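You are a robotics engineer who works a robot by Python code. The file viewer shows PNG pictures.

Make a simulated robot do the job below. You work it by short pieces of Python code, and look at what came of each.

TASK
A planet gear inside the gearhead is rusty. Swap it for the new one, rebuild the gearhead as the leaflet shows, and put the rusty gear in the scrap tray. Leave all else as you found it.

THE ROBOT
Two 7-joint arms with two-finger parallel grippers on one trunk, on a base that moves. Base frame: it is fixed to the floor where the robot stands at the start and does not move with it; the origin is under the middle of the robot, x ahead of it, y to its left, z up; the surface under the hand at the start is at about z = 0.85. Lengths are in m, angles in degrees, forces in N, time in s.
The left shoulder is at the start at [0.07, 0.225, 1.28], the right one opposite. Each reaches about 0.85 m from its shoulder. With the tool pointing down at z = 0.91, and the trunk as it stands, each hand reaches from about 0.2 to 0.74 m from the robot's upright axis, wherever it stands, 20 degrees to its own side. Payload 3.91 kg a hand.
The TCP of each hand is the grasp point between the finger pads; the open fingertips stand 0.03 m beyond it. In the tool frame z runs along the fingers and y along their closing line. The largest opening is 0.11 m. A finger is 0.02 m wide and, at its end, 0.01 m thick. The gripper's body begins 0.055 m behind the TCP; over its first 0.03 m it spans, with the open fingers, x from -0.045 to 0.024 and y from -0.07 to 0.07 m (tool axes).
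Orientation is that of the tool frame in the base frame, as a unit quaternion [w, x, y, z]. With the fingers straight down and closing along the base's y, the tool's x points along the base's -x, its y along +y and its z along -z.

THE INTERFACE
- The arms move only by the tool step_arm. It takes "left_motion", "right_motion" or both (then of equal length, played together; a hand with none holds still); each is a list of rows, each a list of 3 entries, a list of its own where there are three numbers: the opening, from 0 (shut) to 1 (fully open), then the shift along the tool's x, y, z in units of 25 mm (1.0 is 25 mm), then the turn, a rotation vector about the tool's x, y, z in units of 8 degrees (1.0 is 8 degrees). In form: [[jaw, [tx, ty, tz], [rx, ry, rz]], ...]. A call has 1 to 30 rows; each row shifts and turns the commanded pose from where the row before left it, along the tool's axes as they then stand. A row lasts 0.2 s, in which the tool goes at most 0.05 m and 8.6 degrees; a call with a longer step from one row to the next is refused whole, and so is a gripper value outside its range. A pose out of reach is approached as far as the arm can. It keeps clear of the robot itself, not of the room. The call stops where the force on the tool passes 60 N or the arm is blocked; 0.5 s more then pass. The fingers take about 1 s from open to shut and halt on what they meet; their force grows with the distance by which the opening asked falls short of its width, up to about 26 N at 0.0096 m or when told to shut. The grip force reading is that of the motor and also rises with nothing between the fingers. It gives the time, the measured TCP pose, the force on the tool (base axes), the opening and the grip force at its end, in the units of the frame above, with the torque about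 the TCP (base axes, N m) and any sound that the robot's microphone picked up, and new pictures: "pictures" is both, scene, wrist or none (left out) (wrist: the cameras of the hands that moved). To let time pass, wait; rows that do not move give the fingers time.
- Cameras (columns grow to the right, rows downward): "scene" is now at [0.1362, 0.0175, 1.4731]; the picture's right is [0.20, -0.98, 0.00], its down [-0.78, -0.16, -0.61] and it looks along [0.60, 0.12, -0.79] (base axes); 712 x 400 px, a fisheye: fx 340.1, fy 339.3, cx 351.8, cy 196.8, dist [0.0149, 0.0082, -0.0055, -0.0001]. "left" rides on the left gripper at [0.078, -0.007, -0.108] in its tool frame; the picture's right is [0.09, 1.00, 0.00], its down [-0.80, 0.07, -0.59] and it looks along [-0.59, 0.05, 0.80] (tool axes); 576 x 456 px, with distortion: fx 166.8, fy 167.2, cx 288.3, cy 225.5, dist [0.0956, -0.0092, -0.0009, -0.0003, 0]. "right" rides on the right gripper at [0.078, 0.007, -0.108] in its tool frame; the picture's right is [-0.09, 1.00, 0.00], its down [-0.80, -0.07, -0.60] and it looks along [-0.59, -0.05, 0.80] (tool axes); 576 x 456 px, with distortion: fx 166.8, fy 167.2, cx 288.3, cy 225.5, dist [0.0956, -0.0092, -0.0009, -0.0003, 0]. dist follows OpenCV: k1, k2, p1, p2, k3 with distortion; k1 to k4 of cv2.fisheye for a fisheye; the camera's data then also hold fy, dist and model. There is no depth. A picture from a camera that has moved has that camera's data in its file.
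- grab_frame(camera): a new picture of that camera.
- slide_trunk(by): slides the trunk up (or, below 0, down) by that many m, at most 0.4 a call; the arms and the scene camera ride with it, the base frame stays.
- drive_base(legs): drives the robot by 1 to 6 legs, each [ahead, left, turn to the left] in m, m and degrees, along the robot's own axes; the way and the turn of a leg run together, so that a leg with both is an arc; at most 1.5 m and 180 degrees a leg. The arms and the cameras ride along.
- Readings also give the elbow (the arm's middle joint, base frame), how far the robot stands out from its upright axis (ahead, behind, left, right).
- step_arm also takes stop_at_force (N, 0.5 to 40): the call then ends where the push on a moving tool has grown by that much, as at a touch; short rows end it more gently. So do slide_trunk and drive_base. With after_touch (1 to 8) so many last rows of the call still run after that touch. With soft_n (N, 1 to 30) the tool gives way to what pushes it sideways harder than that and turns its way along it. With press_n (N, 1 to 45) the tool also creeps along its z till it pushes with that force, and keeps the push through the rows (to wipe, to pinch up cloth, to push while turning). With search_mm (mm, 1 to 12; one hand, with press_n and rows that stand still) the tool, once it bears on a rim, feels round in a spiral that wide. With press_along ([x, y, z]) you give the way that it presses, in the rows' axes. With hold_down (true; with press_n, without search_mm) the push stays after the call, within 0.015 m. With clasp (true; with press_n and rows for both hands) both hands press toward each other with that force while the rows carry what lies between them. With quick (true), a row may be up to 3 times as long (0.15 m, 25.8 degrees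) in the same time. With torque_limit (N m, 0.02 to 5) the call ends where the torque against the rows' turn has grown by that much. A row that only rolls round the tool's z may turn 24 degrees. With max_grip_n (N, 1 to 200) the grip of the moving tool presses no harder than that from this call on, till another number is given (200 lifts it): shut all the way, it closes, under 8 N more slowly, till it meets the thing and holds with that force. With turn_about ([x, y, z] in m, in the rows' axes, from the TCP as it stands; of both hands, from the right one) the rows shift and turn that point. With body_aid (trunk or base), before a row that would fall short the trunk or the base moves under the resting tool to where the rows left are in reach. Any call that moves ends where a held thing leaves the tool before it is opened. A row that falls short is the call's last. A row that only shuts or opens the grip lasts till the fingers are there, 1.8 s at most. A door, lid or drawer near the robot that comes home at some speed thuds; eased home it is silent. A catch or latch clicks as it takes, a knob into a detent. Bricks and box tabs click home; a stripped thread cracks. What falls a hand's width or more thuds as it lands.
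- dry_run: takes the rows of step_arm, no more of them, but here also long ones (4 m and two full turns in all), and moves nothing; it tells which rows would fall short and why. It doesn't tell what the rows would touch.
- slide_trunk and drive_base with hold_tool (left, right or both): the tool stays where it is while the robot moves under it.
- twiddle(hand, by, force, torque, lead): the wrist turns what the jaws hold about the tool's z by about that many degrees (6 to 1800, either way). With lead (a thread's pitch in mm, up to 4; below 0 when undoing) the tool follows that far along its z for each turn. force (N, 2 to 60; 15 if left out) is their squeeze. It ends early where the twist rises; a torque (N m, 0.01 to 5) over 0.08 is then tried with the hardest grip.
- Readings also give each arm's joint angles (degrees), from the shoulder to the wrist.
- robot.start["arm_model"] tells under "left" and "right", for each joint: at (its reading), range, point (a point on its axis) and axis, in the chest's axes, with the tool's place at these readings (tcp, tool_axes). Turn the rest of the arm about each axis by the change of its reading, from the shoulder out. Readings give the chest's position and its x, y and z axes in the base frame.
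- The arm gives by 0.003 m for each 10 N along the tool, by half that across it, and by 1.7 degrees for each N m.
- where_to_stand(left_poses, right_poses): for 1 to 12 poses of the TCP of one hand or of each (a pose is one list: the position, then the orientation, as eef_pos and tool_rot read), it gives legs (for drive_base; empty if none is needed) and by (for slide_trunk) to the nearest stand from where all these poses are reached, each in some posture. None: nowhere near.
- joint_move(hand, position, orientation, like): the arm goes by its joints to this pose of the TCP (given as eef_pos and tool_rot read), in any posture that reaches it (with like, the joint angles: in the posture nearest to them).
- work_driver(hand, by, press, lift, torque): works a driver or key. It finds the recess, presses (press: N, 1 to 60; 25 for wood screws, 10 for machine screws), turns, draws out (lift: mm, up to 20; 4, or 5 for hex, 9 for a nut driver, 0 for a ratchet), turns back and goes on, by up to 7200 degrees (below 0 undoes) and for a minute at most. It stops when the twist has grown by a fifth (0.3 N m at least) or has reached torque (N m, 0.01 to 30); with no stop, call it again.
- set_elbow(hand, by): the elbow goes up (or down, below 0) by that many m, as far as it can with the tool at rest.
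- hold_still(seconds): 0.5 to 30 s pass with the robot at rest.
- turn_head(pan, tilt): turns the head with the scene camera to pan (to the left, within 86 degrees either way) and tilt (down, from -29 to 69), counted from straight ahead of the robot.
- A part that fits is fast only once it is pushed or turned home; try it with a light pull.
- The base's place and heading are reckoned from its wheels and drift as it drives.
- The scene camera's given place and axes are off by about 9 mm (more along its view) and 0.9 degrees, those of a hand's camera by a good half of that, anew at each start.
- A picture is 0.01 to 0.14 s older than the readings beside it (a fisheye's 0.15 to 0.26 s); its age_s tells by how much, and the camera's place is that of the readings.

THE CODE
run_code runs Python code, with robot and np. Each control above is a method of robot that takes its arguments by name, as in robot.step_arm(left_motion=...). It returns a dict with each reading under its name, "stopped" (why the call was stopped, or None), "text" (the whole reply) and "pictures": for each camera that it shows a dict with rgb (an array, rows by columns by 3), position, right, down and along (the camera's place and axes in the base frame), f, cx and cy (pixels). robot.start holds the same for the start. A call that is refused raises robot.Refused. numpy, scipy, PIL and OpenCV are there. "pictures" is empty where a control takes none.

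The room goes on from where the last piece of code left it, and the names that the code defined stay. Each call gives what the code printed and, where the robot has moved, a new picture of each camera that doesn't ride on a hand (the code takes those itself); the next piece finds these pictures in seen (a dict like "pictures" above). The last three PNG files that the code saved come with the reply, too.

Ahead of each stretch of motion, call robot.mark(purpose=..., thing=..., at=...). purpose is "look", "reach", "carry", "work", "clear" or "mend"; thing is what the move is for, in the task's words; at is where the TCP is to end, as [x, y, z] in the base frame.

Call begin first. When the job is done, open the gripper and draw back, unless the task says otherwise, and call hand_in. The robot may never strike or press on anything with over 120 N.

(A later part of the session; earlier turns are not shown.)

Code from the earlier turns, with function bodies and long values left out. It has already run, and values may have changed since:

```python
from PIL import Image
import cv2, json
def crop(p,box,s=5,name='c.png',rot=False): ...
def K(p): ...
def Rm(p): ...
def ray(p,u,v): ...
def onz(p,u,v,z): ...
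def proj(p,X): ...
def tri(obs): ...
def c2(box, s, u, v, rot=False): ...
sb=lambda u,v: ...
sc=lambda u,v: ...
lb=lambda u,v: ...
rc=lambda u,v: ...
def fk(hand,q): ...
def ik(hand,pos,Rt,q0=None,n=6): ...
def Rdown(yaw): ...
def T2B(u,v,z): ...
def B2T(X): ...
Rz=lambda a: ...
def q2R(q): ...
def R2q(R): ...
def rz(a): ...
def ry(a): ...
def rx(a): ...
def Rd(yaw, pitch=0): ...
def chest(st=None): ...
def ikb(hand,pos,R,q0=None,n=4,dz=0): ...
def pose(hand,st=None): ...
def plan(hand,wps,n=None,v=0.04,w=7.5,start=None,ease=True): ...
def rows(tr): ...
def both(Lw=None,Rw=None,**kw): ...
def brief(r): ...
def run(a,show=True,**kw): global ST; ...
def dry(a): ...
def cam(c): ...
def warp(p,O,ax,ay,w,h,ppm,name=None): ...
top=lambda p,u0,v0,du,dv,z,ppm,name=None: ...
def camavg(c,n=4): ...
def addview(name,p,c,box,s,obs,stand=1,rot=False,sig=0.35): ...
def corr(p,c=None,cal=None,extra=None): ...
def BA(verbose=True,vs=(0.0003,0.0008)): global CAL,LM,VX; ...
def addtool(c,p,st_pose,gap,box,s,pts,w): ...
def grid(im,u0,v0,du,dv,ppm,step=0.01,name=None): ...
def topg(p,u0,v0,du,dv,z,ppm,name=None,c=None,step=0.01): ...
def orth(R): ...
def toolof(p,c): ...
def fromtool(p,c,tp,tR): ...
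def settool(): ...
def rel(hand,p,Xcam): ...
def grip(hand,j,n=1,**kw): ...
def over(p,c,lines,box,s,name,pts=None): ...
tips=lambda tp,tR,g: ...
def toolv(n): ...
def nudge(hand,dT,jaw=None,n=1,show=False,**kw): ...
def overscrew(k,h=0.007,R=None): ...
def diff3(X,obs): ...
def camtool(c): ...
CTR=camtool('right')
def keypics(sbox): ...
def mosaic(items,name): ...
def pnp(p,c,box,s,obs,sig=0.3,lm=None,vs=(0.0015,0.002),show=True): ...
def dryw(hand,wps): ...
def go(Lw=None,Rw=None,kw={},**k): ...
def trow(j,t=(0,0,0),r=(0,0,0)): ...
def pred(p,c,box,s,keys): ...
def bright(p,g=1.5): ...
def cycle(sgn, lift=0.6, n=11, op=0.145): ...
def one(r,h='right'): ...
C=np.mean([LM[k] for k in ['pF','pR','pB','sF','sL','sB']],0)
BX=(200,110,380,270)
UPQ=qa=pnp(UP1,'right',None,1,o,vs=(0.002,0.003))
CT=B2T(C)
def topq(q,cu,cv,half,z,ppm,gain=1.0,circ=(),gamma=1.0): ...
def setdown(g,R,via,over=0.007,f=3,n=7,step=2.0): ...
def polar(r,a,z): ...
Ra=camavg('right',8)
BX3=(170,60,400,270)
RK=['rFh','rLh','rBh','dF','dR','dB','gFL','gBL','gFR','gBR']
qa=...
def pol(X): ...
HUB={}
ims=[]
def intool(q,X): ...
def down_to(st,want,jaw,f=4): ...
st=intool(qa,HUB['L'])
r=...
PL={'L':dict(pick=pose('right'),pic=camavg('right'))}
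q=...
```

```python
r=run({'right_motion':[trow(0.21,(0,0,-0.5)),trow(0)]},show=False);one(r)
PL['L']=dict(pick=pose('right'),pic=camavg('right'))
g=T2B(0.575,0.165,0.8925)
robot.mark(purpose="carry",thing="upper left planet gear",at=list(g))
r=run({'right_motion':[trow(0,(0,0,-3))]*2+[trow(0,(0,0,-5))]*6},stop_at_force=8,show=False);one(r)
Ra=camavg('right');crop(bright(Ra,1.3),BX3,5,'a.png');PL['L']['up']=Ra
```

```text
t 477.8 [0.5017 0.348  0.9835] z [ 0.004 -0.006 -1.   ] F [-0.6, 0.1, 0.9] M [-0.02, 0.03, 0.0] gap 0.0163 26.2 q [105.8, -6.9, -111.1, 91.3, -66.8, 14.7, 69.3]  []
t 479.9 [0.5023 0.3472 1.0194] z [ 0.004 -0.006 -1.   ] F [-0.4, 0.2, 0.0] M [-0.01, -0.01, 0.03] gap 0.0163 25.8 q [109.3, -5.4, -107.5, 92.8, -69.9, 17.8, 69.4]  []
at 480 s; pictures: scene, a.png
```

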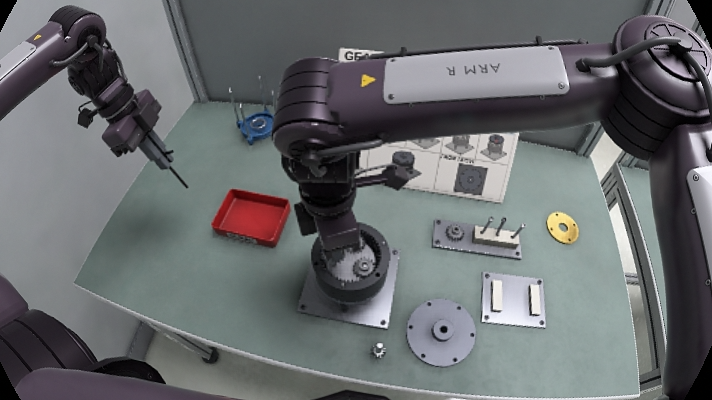

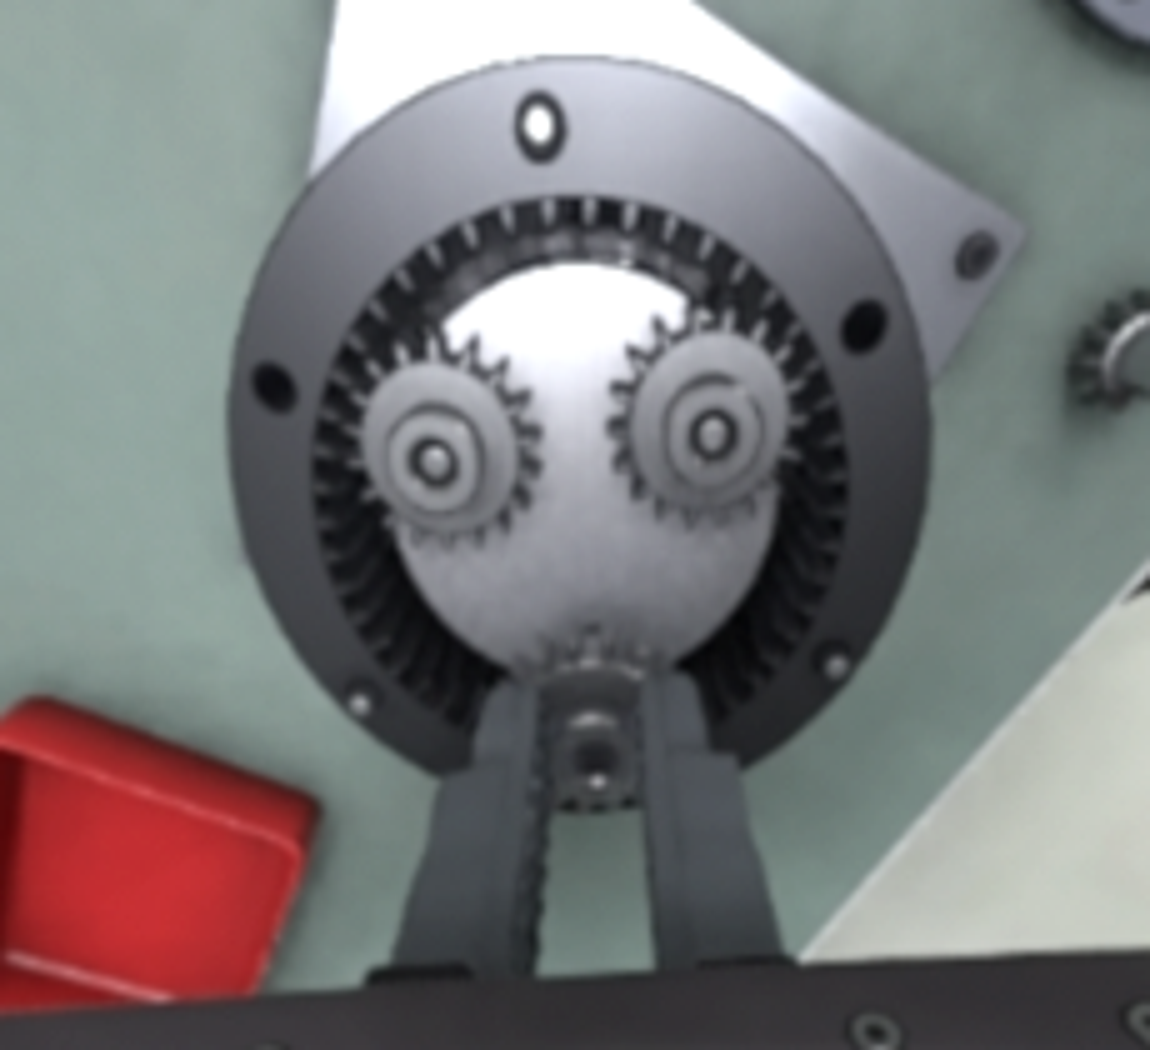

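```python
r=setdown(g,Rd(-241.5),[(T2B(0.555,0.215,1.025),None,0),(T2B(0.573,0.17,0.985),None,0)],over=0.005)
PL['L']['table']=pose('right');PL['L']['tpic']=camavg('right')
robot.mark(purpose="clear",thing="upper left planet gear",at=list(pose('right')[0]+[0,0,0.02]))
r=run({'right_motion':[trow(0.21)]},show=False);PL['L']['tpic2']=camavg('right')
p0,R0=pose('right');g=polar(0.0265,-1,1.002)
robot.mark(purpose="reach",thing="upper back planet gear",at=list(g))
r=go(Rw=[(p0+[0,0,0.02],R0,0.21,0.02),(T2B(0.565,0.20,1.02),Rd(-215),0.21),(g+[0,0,0.025],Rd(-181),0.21),(g,None,0.21,0.015)],kw=dict(show=False));one(r)
Ra=camavg('right',8)
crop(bright(Ra,1.3),BX3,5,'a.png');pred(Ra,'right',BX3,5,RK)
mosaic([(bright(PL['L']['tpic'],1.3),(240,160,340,260),7),(bright(PL['L']['tpic2'],1.3),(240,160,340,260),7)],'b.png')
```

```text
t 483.8 [0.5761 0.1658 0.8924] z [-0.001  0.004 -1.   ] F [0.0, -0.6, -0.7] M [-0.01, 0.01, 0.01] gap 0.0163 25.3 q [98.6, 18.3, -125.5, 94.1, -56.5, 5.8, 46.0] stopped in row 4 (right hand): the force on the tool changed by as much as was asked; the commanded pose now lies on the row's line, as far along as the tool got []
t 487.5 [0.5426 0.3238 1.0032] z [-0.001 -0.004 -1.   ] F [0.7, -0.8, 0.3] M [0.0, 0.02, 0.0] gap 0.0233 0.1 q [113.2, -5.5, -118.4, 89.3, -59.6, 23.4, 5.8]  []
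{'rFh': [832, 912], 'rLh': [408, 941], 'rBh': [583, 564], 'dF': [624, 1023], 'dR': [863, 702], 'dB': [337, 743], 'gFL': [417, 838], 'gBL': [289, 384], 'gFR': [821, 811], 'gBR': [876, 322]}
at 487 s; pictures: scene, a.png, b.png
```

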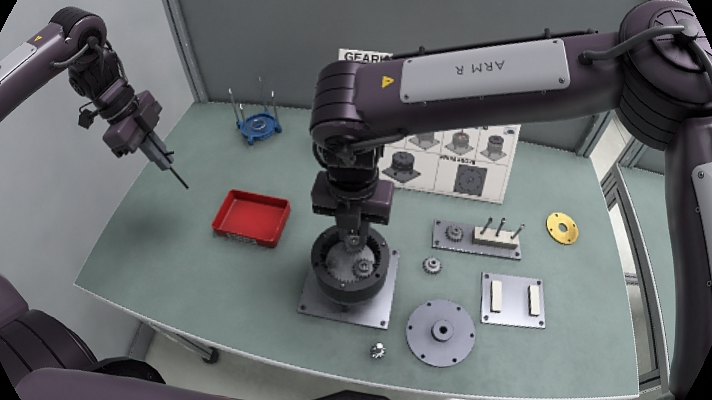

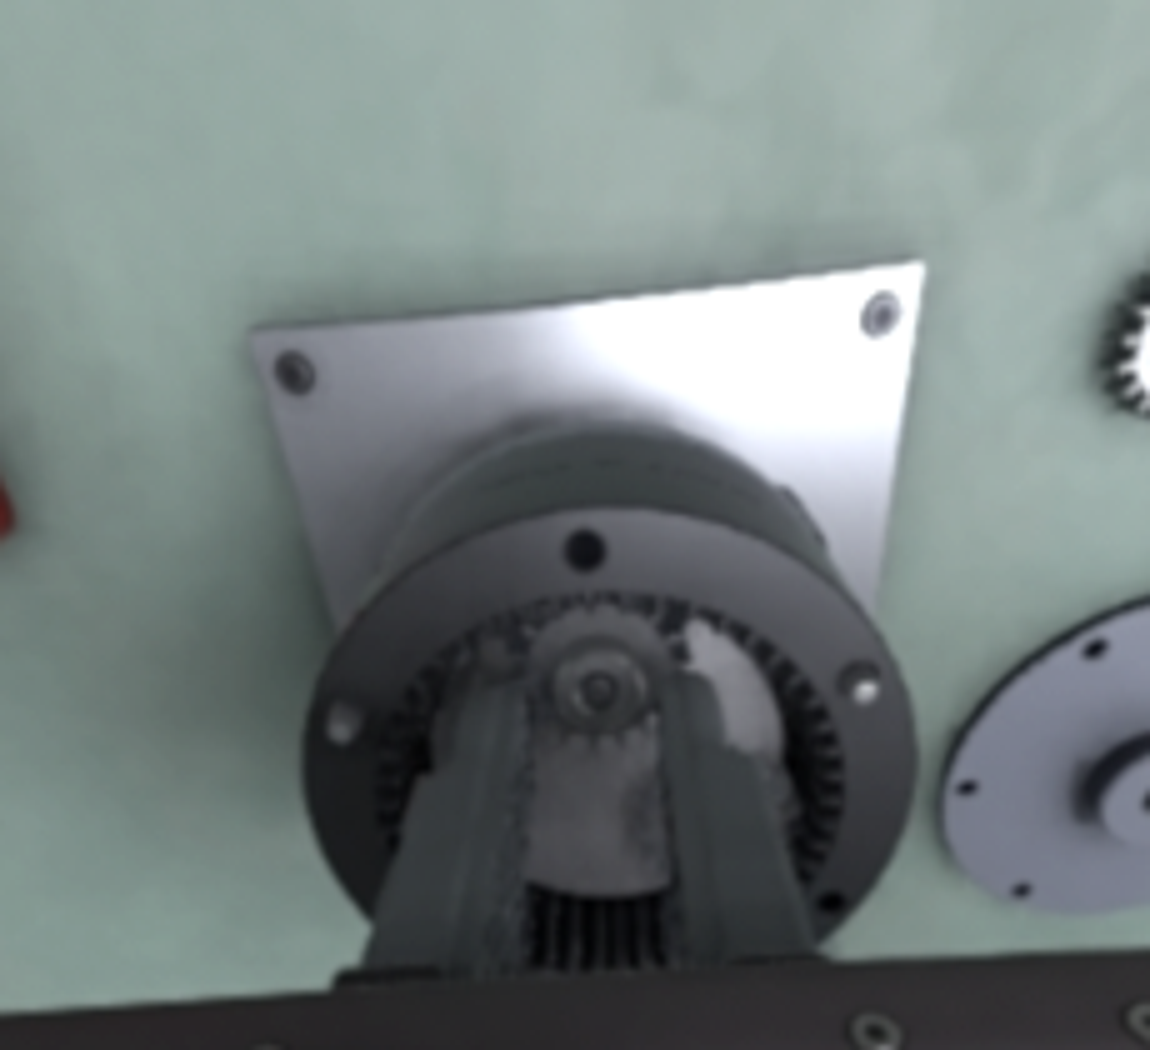

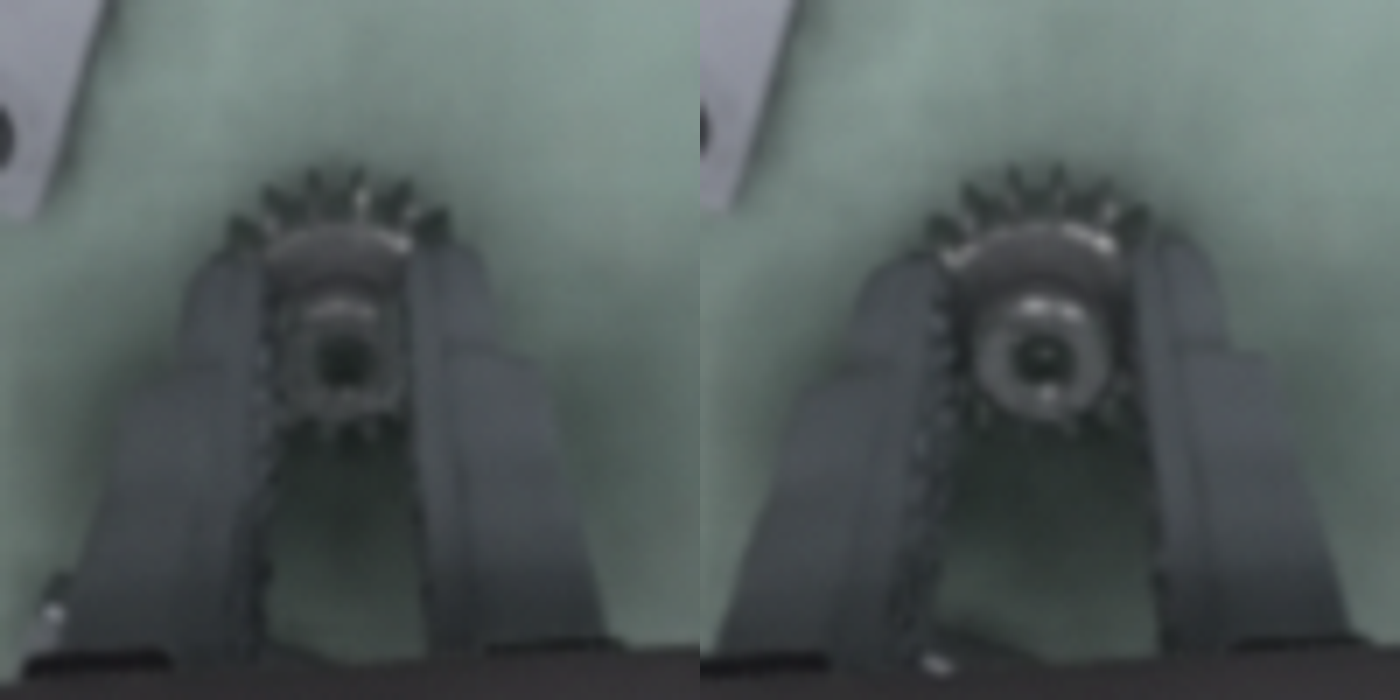

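```python
def inhand(p,x0,y0,z,half=0.025,ppm=9000,gain=1.8):
    q=dict(CTR);q['rgb']=p['rgb']
    im=warp(q,np.array([x0+half,y0-half,z]),np.array([0,1.,0]),np.array([-1.,0,0]),2*half,2*half,ppm)
    im=np.ascontiguousarray(np.clip(im*gain,0,255).astype(np.uint8));c=int(half*ppm)
    cv2.line(im,(c,0),(c,2*c),(255,0,0),1);cv2.line(im,(c-10,c),(c+10,c),(255,0,0),1)
    return im
Image.fromarray(np.hstack([inhand(PL['L'][k],-0.0028,0,0.036) for k in ('pic','up','tpic')])).save('a.png')
qa=pnp(Ra,'right',BX3,5,dict(rFh=(833,901),rBh=(585,550),dR=(866,690),dB=(340,729),gBL=(294,373),gBR=(880,314)),vs=(0.003,0.003))
print(intool(qa,HUB['B']).round(1),pol(onz(qa,*c2(BX3,5,599,688),0.9637)))
```

```text
pnp res [0.0, 0.2, 0.3, 0.0, -0.2, -0.1, 0.1, -0.0, -0.2, 0.1, -0.1, -0.2] d mm [-1.5  1.   2. ] TCP [0.5424 0.324  1.0056]
[ 2.   1.1 41.9] (np.float64(30.31), np.float64(-1.15), np.float64(0.9637))
at 487 s; pictures: a.png
```

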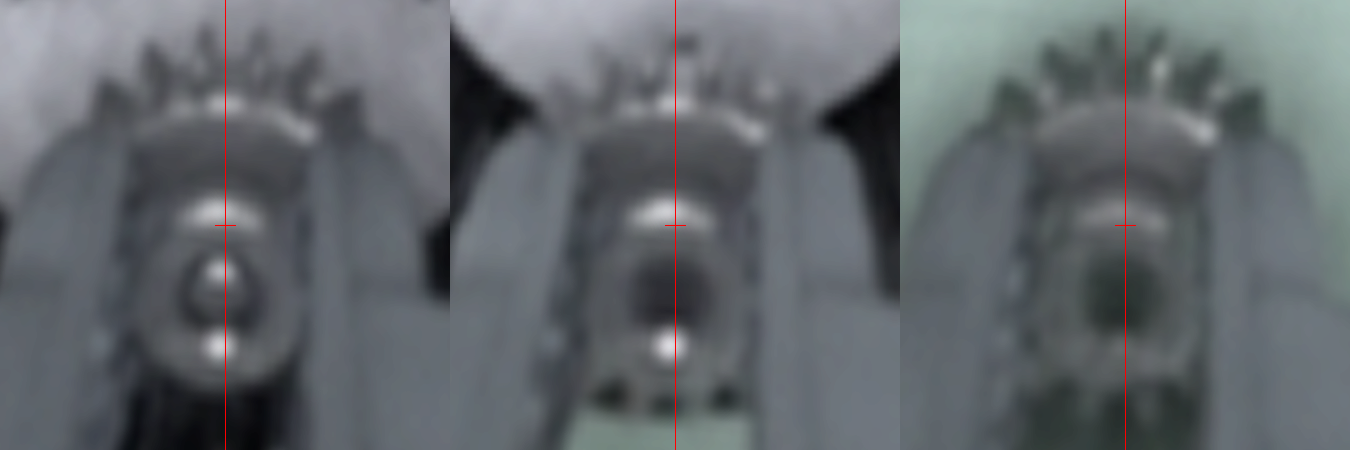

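```python
def take_planet(k,q,X,x,g,yaw,via,name,lift=6):
    r=down_to(intool(q,X),(x,0,23.6),0.21)
    if r['stopped']: return False
    r=grip('right',0,show=False);one(r)
    PL[k]=dict(pick=pose('right'),pic=camavg('right'))
    if not 0.015<r['right_finger_gap']<0.018: return False
    robot.mark(purpose="carry",thing=name,at=list(g))
    r=run({'right_motion':[trow(0,(0,0,-3))]*2+[trow(0,(0,0,-5))]*lift},stop_at_force=8,show=False);one(r)
    PL[k]['up']=camavg('right')
    if r['stopped']: return False
    r=setdown(g,Rd(yaw),via,over=0.005)
    PL[k]['table']=pose('right');PL[k]['tpic']=camavg('right')
    return bool(r['stopped'])
ok=take_planet('B',qa,HUB['B'],4.4,T2B(0.57,0.11,0.8925),-181,[(T2B(0.56,0.21,1.025),None,0),(T2B(0.569,0.125,0.985),None,0)],"upper back planet gear")
print(ok)
if ok:
    robot.mark(purpose="clear",thing="upper back planet gear",at=list(pose('right')[0]+[0,0,0.02]))
    r=run({'right_motion':[trow(0.21)]},show=False);PL['B']['tpic2']=camavg('right')
    p0,R0=pose('right');g=polar(0.0265,-121,1.002)
    robot.mark(purpose="reach",thing="upper front planet gear",at=list(g))
    r=go(Rw=[(p0+[0,0,0.025],R0,0.21,0.02),(T2B(0.55,0.17,1.02),Rd(-155),0.21),(g+[0,0,0.025],Rd(-121),0.21),(g,None,0.21,0.015)],kw=dict(show=False));one(r)
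Ra=camavg('right',8)
crop(bright(Ra,1.3),BX3,5,'a.png');pred(Ra,'right',BX3,5,RK)
```

```text
t 488.8 [0.5403 0.3225 0.9837] z [-0.001 -0.004 -1.   ] F [0.0, 0.0, -0.1] M [0.01, 0.01, -0.02] gap 0.0233 0.1 q [111.0, -5.8, -119.6, 89.2, -58.5, 21.2, 6.1]  []
t 489.6 [0.5406 0.3225 0.9838] z [-0.003 -0.005 -1.   ] F [0.2, 0.3, -0.3] M [0.01, 0.03, 0.0] gap 0.0168 26.2 q [111.0, -5.9, -119.6, 89.1, -58.6, 21.4, 6.0]  [('right_mean force', [0.06, -0.34, 0.36])]
t 491.7 [0.5399 0.3233 1.0175] z [-0.003 -0.005 -1.   ] F [-0.7, -0.5, -1.5] M [0.03, 0.0, 0.01] gap 0.0168 25.7 q [115.5, -4.6, -117.5, 90.9, -60.2, 24.9, 6.4]  []
t 495.6 [0.5711 0.1089 0.8926] z [ 0.002 -0.002 -1.   ] F [0.2, -0.6, -1.3] M [0.0, -0.02, -0.01] gap 0.0168 26.0 q [100.5, 26.9, -128.6, 98.9, -55.1, 4.0, -18.9] stopped in row 5 (right hand): the force on the tool changed by as much as was asked; the commanded pose now lies on the row's line, as far along as the tool got []
True
t 499.3 [0.5007 0.3013 1.0016] z [ 0.001 -0.002 -1.   ] F [-0.2, 0.6, 0.7] M [0.0, 0.01, 0.01] gap 0.023 0.1 q [114.0, 0.0, -116.4, 102.0, -59.4, 17.9, -48.2]  []
{'rFh': [606, 836], 'rLh': [237, 408], 'rBh': [898, 346], 'dF': [336, 748], 'dR': [858, 711], 'dB': [533, 114], 'gFL': [167, 341], 'gBL': [676, -216], 'gFR': [531, 763], 'gBR': [952, 504]}
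at 499 s; pictures: scene, a.png
```

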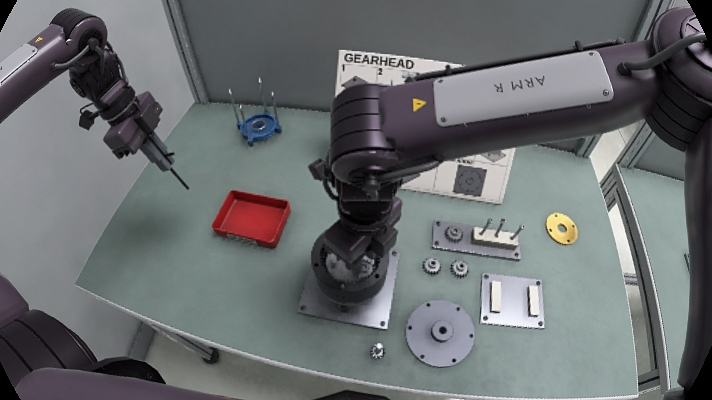

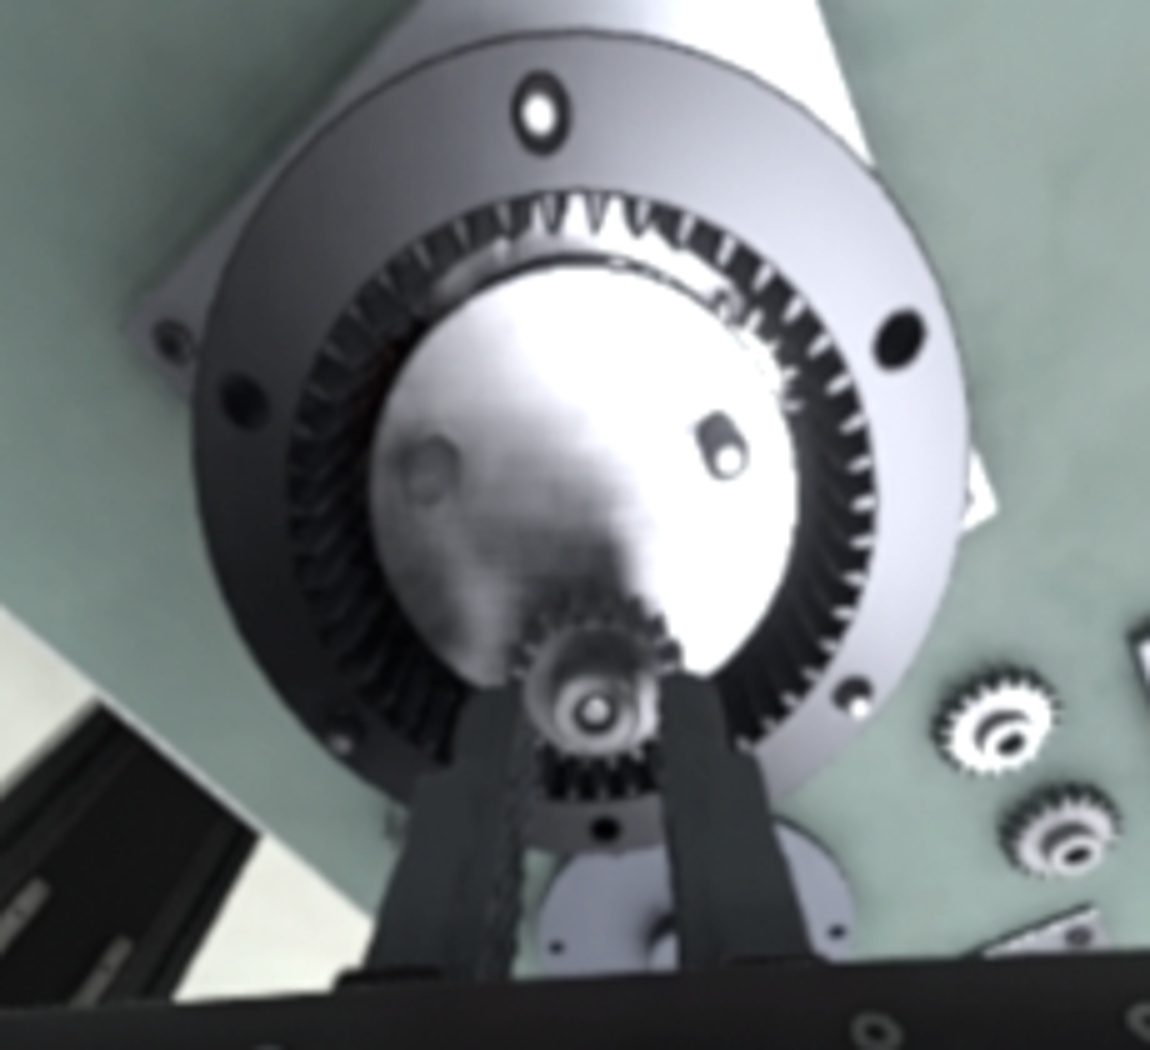

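```python
UPQ3=qa=pnp(Ra,'right',BX3,5,dict(rFh=(605,829),rBh=(899,340),rLh=(245,402),dR=(858,704),dB=(539,110),dF=(342,740),gFL=(174,342)),vs=(0.003,0.003))
print(intool(qa,HUB['F']).round(1),pol(onz(qa,*c2(BX3,5,597,710),0.9637)),'pinB',[pol(onz(qa,*c2(BX3,5,729,459),z)) for z in (0.96,0.9635)])
ok=take_planet('F',qa,HUB['F'],-2.7,T2B(0.521,0.097,0.8925),-121,[(T2B(0.512,0.18,1.025),None,0),(T2B(0.52,0.11,0.985),None,0)],"upper front planet gear")
print(ok)
Sa=camavg('scene',8);crop(Sa,(295,205,405,315),9,'a.png');CARS=Sa
Image.fromarray(topq(qa,CT[0],CT[1],0.055,0.9445,9000,1.0,(0.042,0.046),0.6)).save('b.png')
```

```text
pnp res [0.7, 0.0, -0.1, 0.1, -0.1, 0.0, 0.1, -0.1, -0.1, 0.1, -0.2, 0.0, -0.0, -0.5] d mm [-1.  -0.1  2.4] TCP [0.4999 0.2998 1.0057]
[-2.4  0.2 42. ] (np.float64(30.23), np.float64(-120.71), np.float64(0.9637)) pinB [(np.float64(29.92), np.float64(-3.33), np.float64(0.96)), (np.float64(29.93), np.float64(-1.48), np.float64(0.9635))]
t 500.6 [0.4991 0.3009 0.9838] z [ 0.001 -0.002 -1.   ] F [0.5, 0.5, -0.1] M [-0.02, 0.03, -0.02] gap 0.023 0.0 q [111.8, -0.8, -118.0, 101.1, -58.3, 15.9, -48.4]  []
t 501.4 [0.5009 0.3006 0.9825] z [ 0.001 -0.002 -1.   ] F [-0.4, 1.3, -0.3] M [0.04, 0.02, 0.01] gap 0.0173 25.7 q [111.8, -0.9, -118.1, 100.9, -58.3, 15.9, -48.5]  [('right_mean force', [0.2, -0.33, 0.42])]
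t 503.4 [0.5006 0.3013 1.0199] z [ 0.001 -0.002 -1.   ] F [0.4, 0.2, -1.1] M [0.0, -0.01, 0.01] gap 0.0172 25.9 q [115.6, 0.9, -114.7, 102.5, -61.0, 19.7, -48.4]  []
t 507.3 [0.5214 0.0958 0.8924] z [ 0.001 -0.002 -1.   ] F [-0.1, 0.1, -0.5] M [0.01, 0.03, -0.03] gap 0.0172 26.0 q [98.5, 34.8, -124.7, 109.8, -59.5, -3.4, -77.5] stopped in row 4 (right hand): the force on the tool changed by as much as was asked; the commanded pose now lies on the row's line, as far along as the tool got []
True
at 507 s; pictures: scene, a.png, b.png
```

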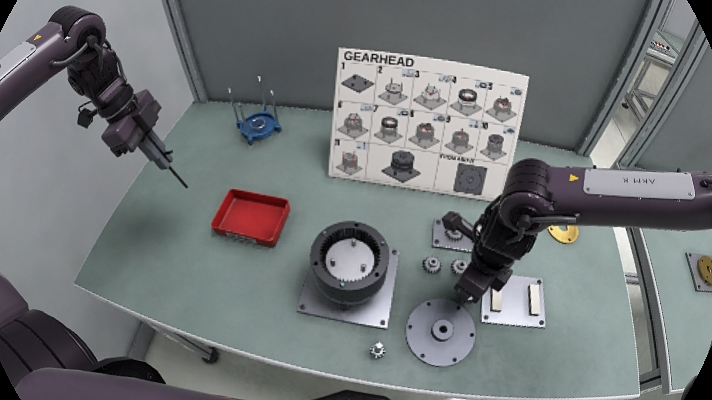

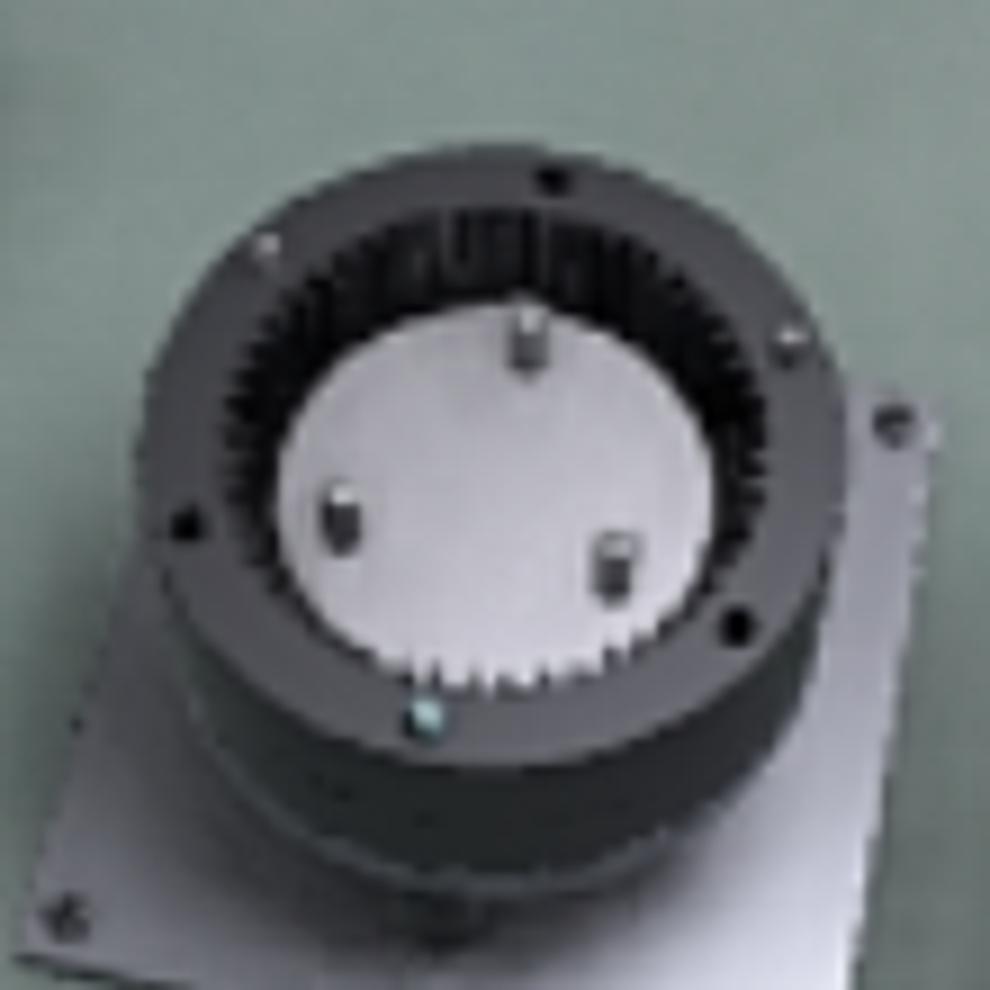

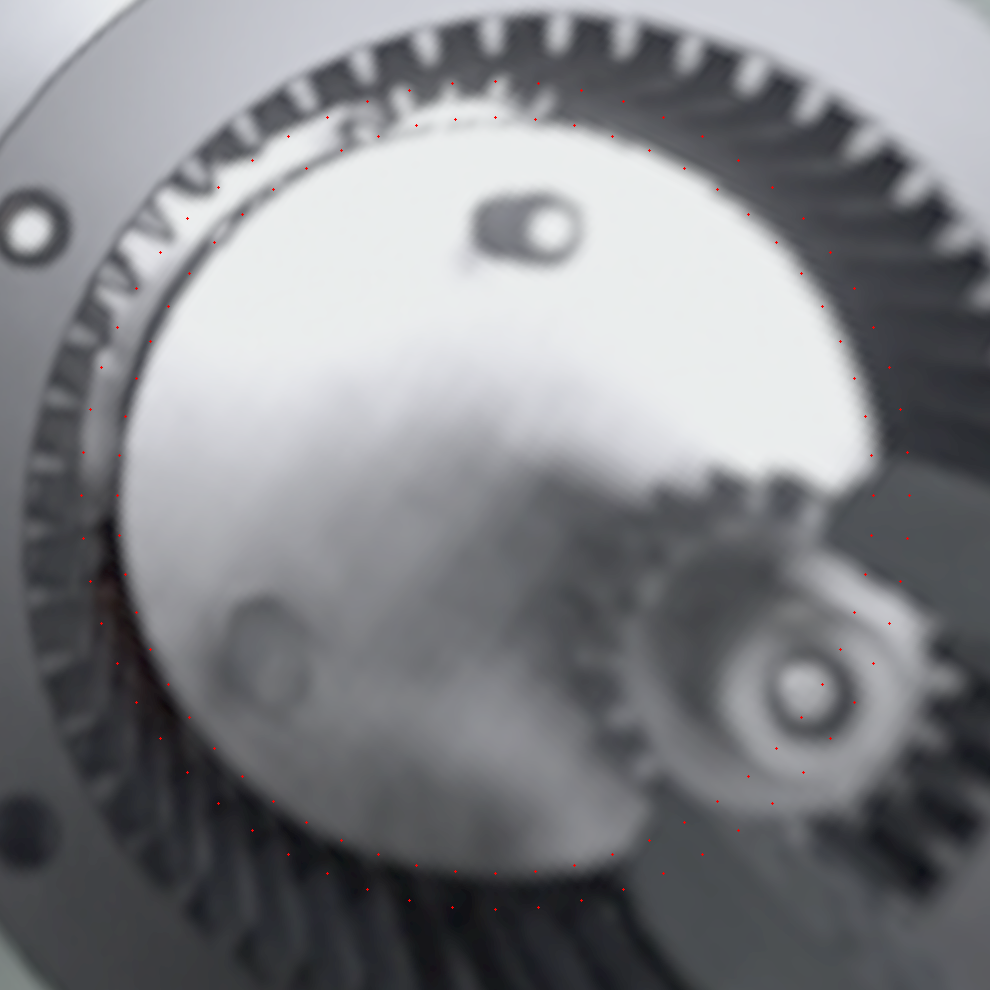

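```python
robot.mark(purpose="clear",thing="upper front planet gear",at=list(pose('right')[0]+[0,0,0.02]))
r=run({'right_motion':[trow(0.21)]},show=False);PL['F']['tpic2']=camavg('right')
p0,R0=pose('right');g=polar(0.029,-121,1.002)
robot.mark(purpose="reach",thing="upper carrier",at=list(g))
r=go(Rw=[(p0+[0,0,0.025],R0,0.21,0.02),(T2B(0.515,0.16,1.02),None,0.18),(g+[0,0,0.025],Rd(-121),0.15),(g,None,0.15,0.015)],kw=dict(show=False));one(r)
Ra=camavg('right',8)
crop(bright(Ra,1.0),BX3,5,'a.png');pred(Ra,'right',BX3,5,RK)
```

```text
t 510.7 [0.5    0.2978 1.0028] z [-0.001  0.007 -1.   ] F [-0.4, 0.8, 0.0] M [0.0, 0.0, 0.01] gap 0.016 0.2 q [106.5, 3.9, -108.5, 101.0, -69.5, 12.7, -52.1]  []
{'rFh': [600, 825], 'rLh': [222, 391], 'rBh': [887, 321], 'dF': [327, 736], 'dR': [852, 695], 'dB': [512, 86], 'gFL': [163, 335], 'gBL': [663, -235], 'gFR': [531, 757], 'gBR': [951, 491]}
at 511 s; pictures: scene, a.png
```

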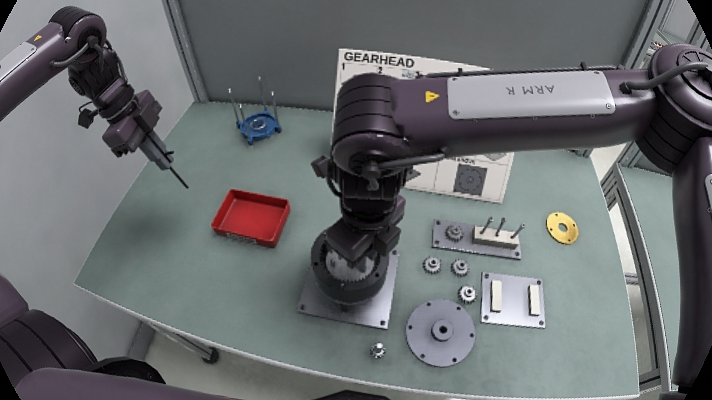

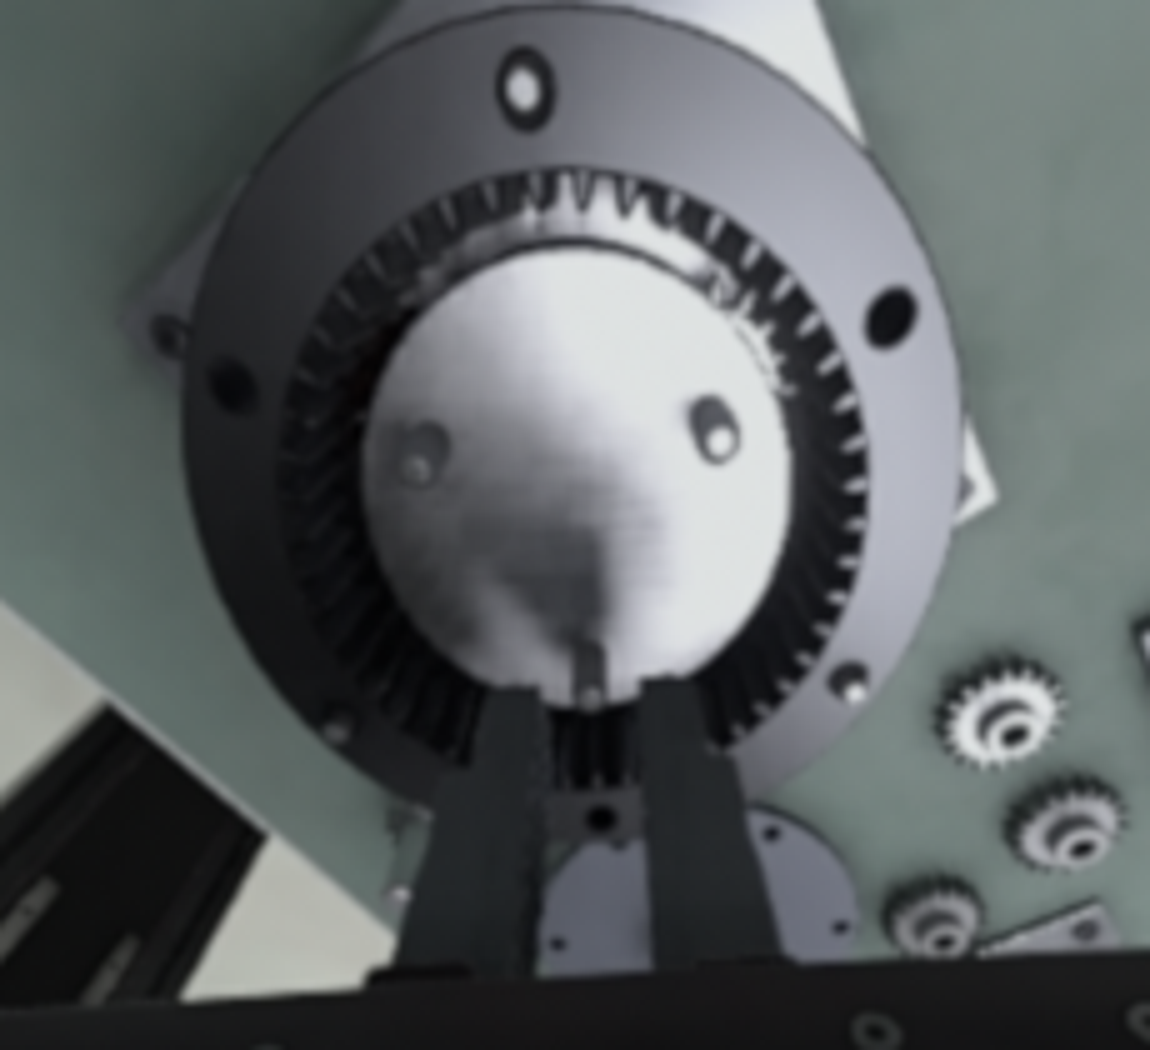

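```python
UPQ4=qa=pnp(Ra,'right',BX3,5,dict(rFh=(601,818),rBh=(891,317),rLh=(234,384),dR=(855,689),dB=(522,87),dF=(336,729),gFL=(168,335)),vs=(0.003,0.003))
print(intool(qa,HUB['F']).round(1),[pol(onz(qa,*c2(BX3,5,*uv),0.9637)) for uv in [(591,692),(719,439),(419,466)]])
r=down_to(intool(qa,HUB['F']),(-0.8,0,12.7),0.14)
if not r['stopped']:
    r=grip('right',0,show=False);one(r)
    CAR0=camavg('right',8);CARP=pose('right')
    robot.mark(purpose="carry",thing="upper carrier",at=list(T2B(0.665,0.225,0.915)))
    r=run({'right_motion':[trow(0,(0,0,-2))]*3+[trow(0)]*3},stop_at_force=10,show=False);one(r)
    CAR1=camavg('right',8)
    mosaic([(CAR0,(220,90,350,230),6),(CAR1,(220,90,350,230),6)],'a.png')
```

```text
pnp res [0.8, 0.0, -0.2, 0.1, -0.2, 0.6, -0.1, -0.1, 0.1, -0.3, -0.2, 0.0, 0.3, -0.3] d mm [-1.1  0.9  2.4] TCP [0.4995 0.2971 1.0066]
[-0.  -0.7 42.9] [(np.float64(28.96), np.float64(-120.71), np.float64(0.9637)), (np.float64(29.85), np.float64(-0.58), np.float64(0.9637)), (np.float64(29.47), np.float64(117.36), np.float64(0.9637))]
t 512.4 [0.5002 0.2987 0.9731] z [-0.001  0.004 -1.   ] F [0.1, 0.5, 0.0] M [0.03, 0.0, -0.03] gap 0.016 0.0 q [103.4, 2.8, -111.1, 99.6, -67.3, 9.6, -52.7]  []
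t 513.2 [0.5006 0.2988 0.9735] z [-0.001  0.004 -1.   ] F [-0.3, 0.3, -0.5] M [-0.05, -0.08, 0.0] gap 0.0073 26.3 q [103.4, 2.8, -111.1, 99.5, -67.4, 9.7, -52.7]  [('right_mean force', [-0.42, -0.06, 0.06])]
t 514.6 [0.5007 0.2984 0.9788] z [-0.005  0.003 -1.   ] F [-0.4, 0.1, -3.2] M [-0.01, 0.05, 0.04] gap 0.0073 26.0 q [103.9, 2.8, -110.6, 99.6, -67.9, 10.4, -52.6]  [('right_mean force', [0.09, 0.11, -3.29])]
at 515 s; pictures: scene, a.png
```

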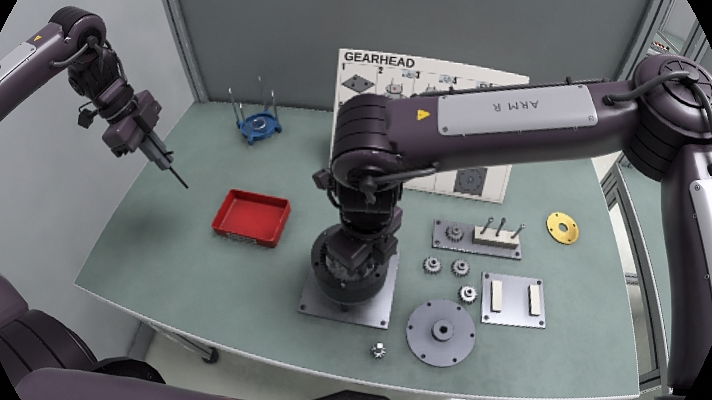

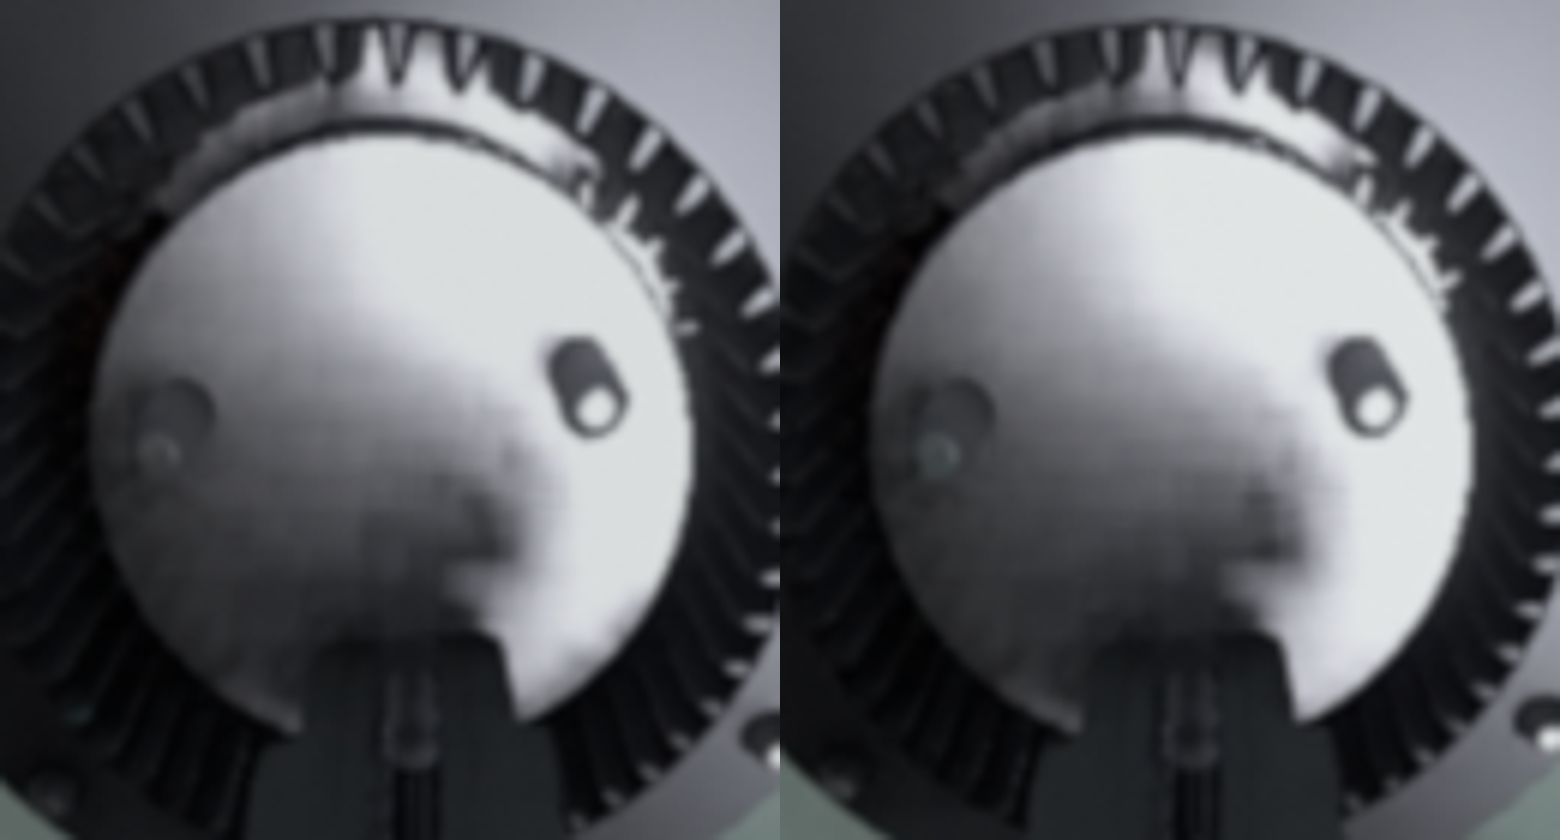

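```python
r=run({'right_motion':[trow(0,(0,0,-5))]*12},stop_at_force=6,show=False);one(r)
CAR2=camavg('right',8);Sa=camavg('scene');La=camavg('left')
mosaic([(CAR2,(220,90,350,230),5),(Sa,(305,185,405,305),6)],'a.png');crop(La,(205,200,295,290),8,'b.png')
```

```text
t 517.5 [0.5009 0.2981 1.0392] z [-0.005  0.003 -1.   ] F [0.2, 0.0, -2.0] M [-0.03, 0.11, 0.0] gap 0.0073 26.5 q [113.4, 4.1, -108.0, 102.4, -68.9, 19.3, -50.7]  []
at 517 s; pictures: scene, a.png, b.png
```

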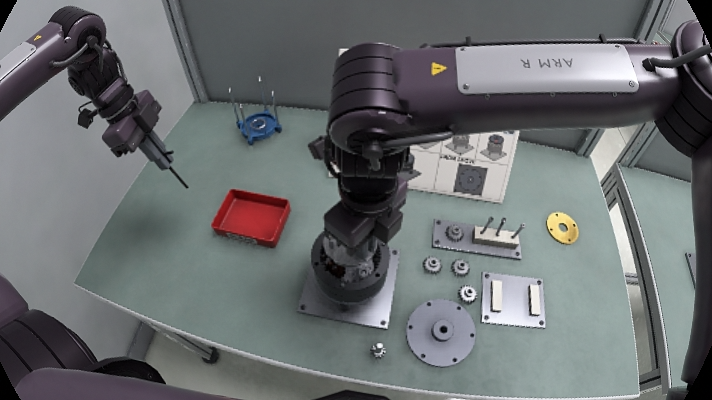

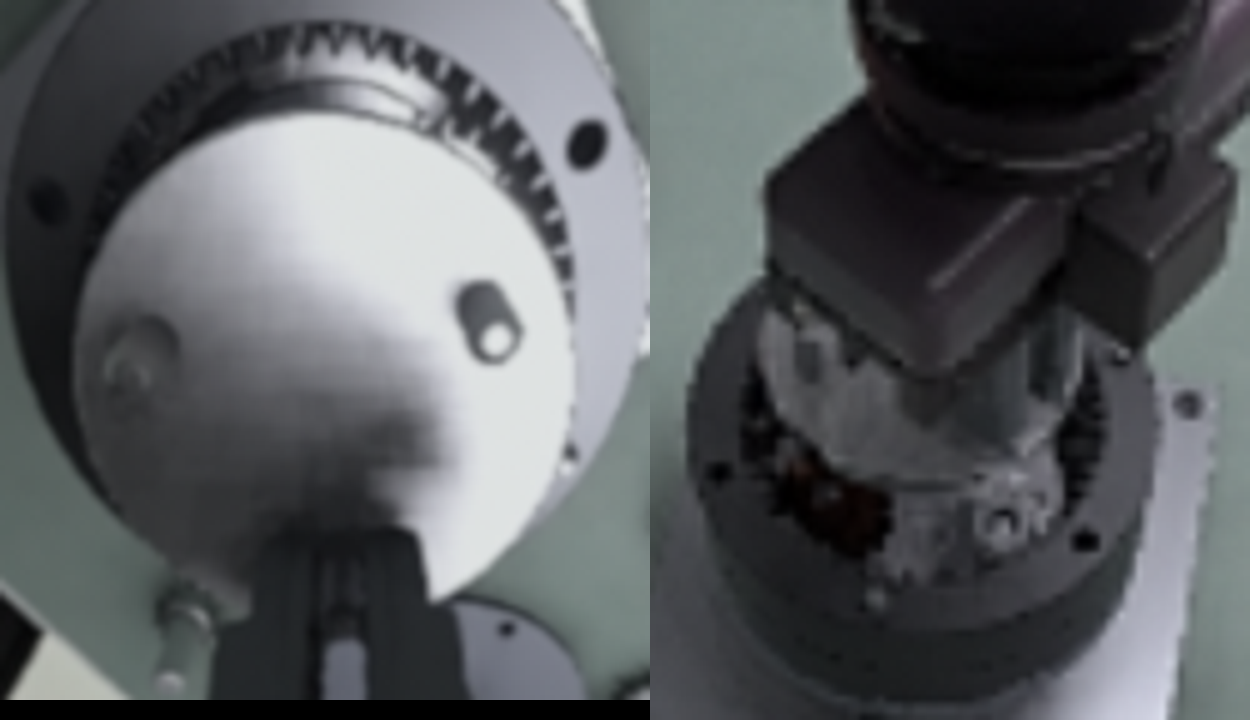

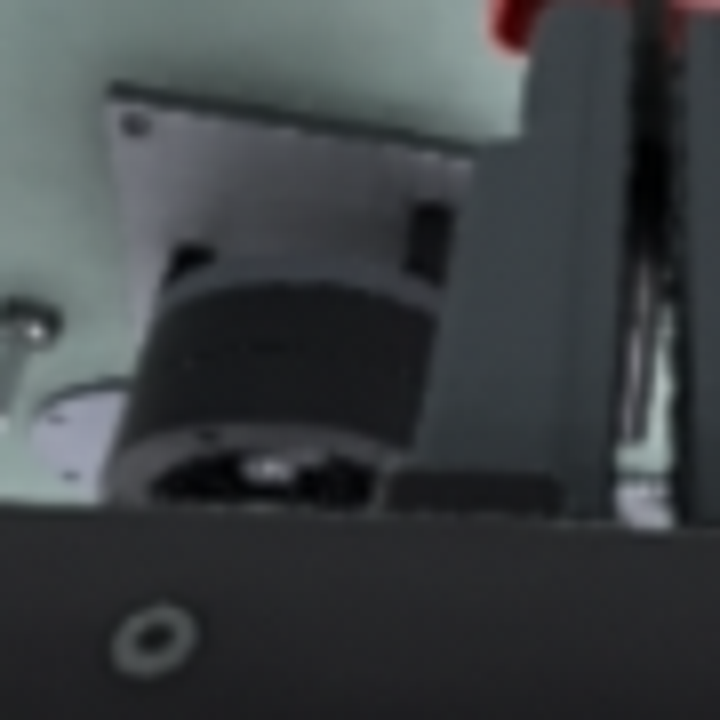

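```python
g=T2B(0.650,0.205,0.9115)
r=go(Rw=[(T2B(0.51,0.293,1.06),None,0,0.02),(T2B(0.635,0.213,1.055),None,0,0.03),(g+[0,0,0.09],Rd(-121),0,0.03),(g+[0,0,0.03],None,0,0.025)],kw=dict(show=False));one(r)
Sa=camavg('scene',8);LOWS=Sa;Ra=camavg('right')
crop(Sa,(295,185,455,315),8,'a.png');crop(Ra,(170,60,400,270),4,'b.png')
```

```text
t 520.3 [0.6495 0.2069 0.9423] z [ 0.006 -0.    -1.   ] F [0.0, -0.3, -3.0] M [-0.08, 0.1, 0.01] gap 0.0073 26.0 q [102.7, 6.8, -125.1, 76.2, -59.6, 19.2, -78.6]  []
at 520 s; pictures: scene, a.png, b.png
```

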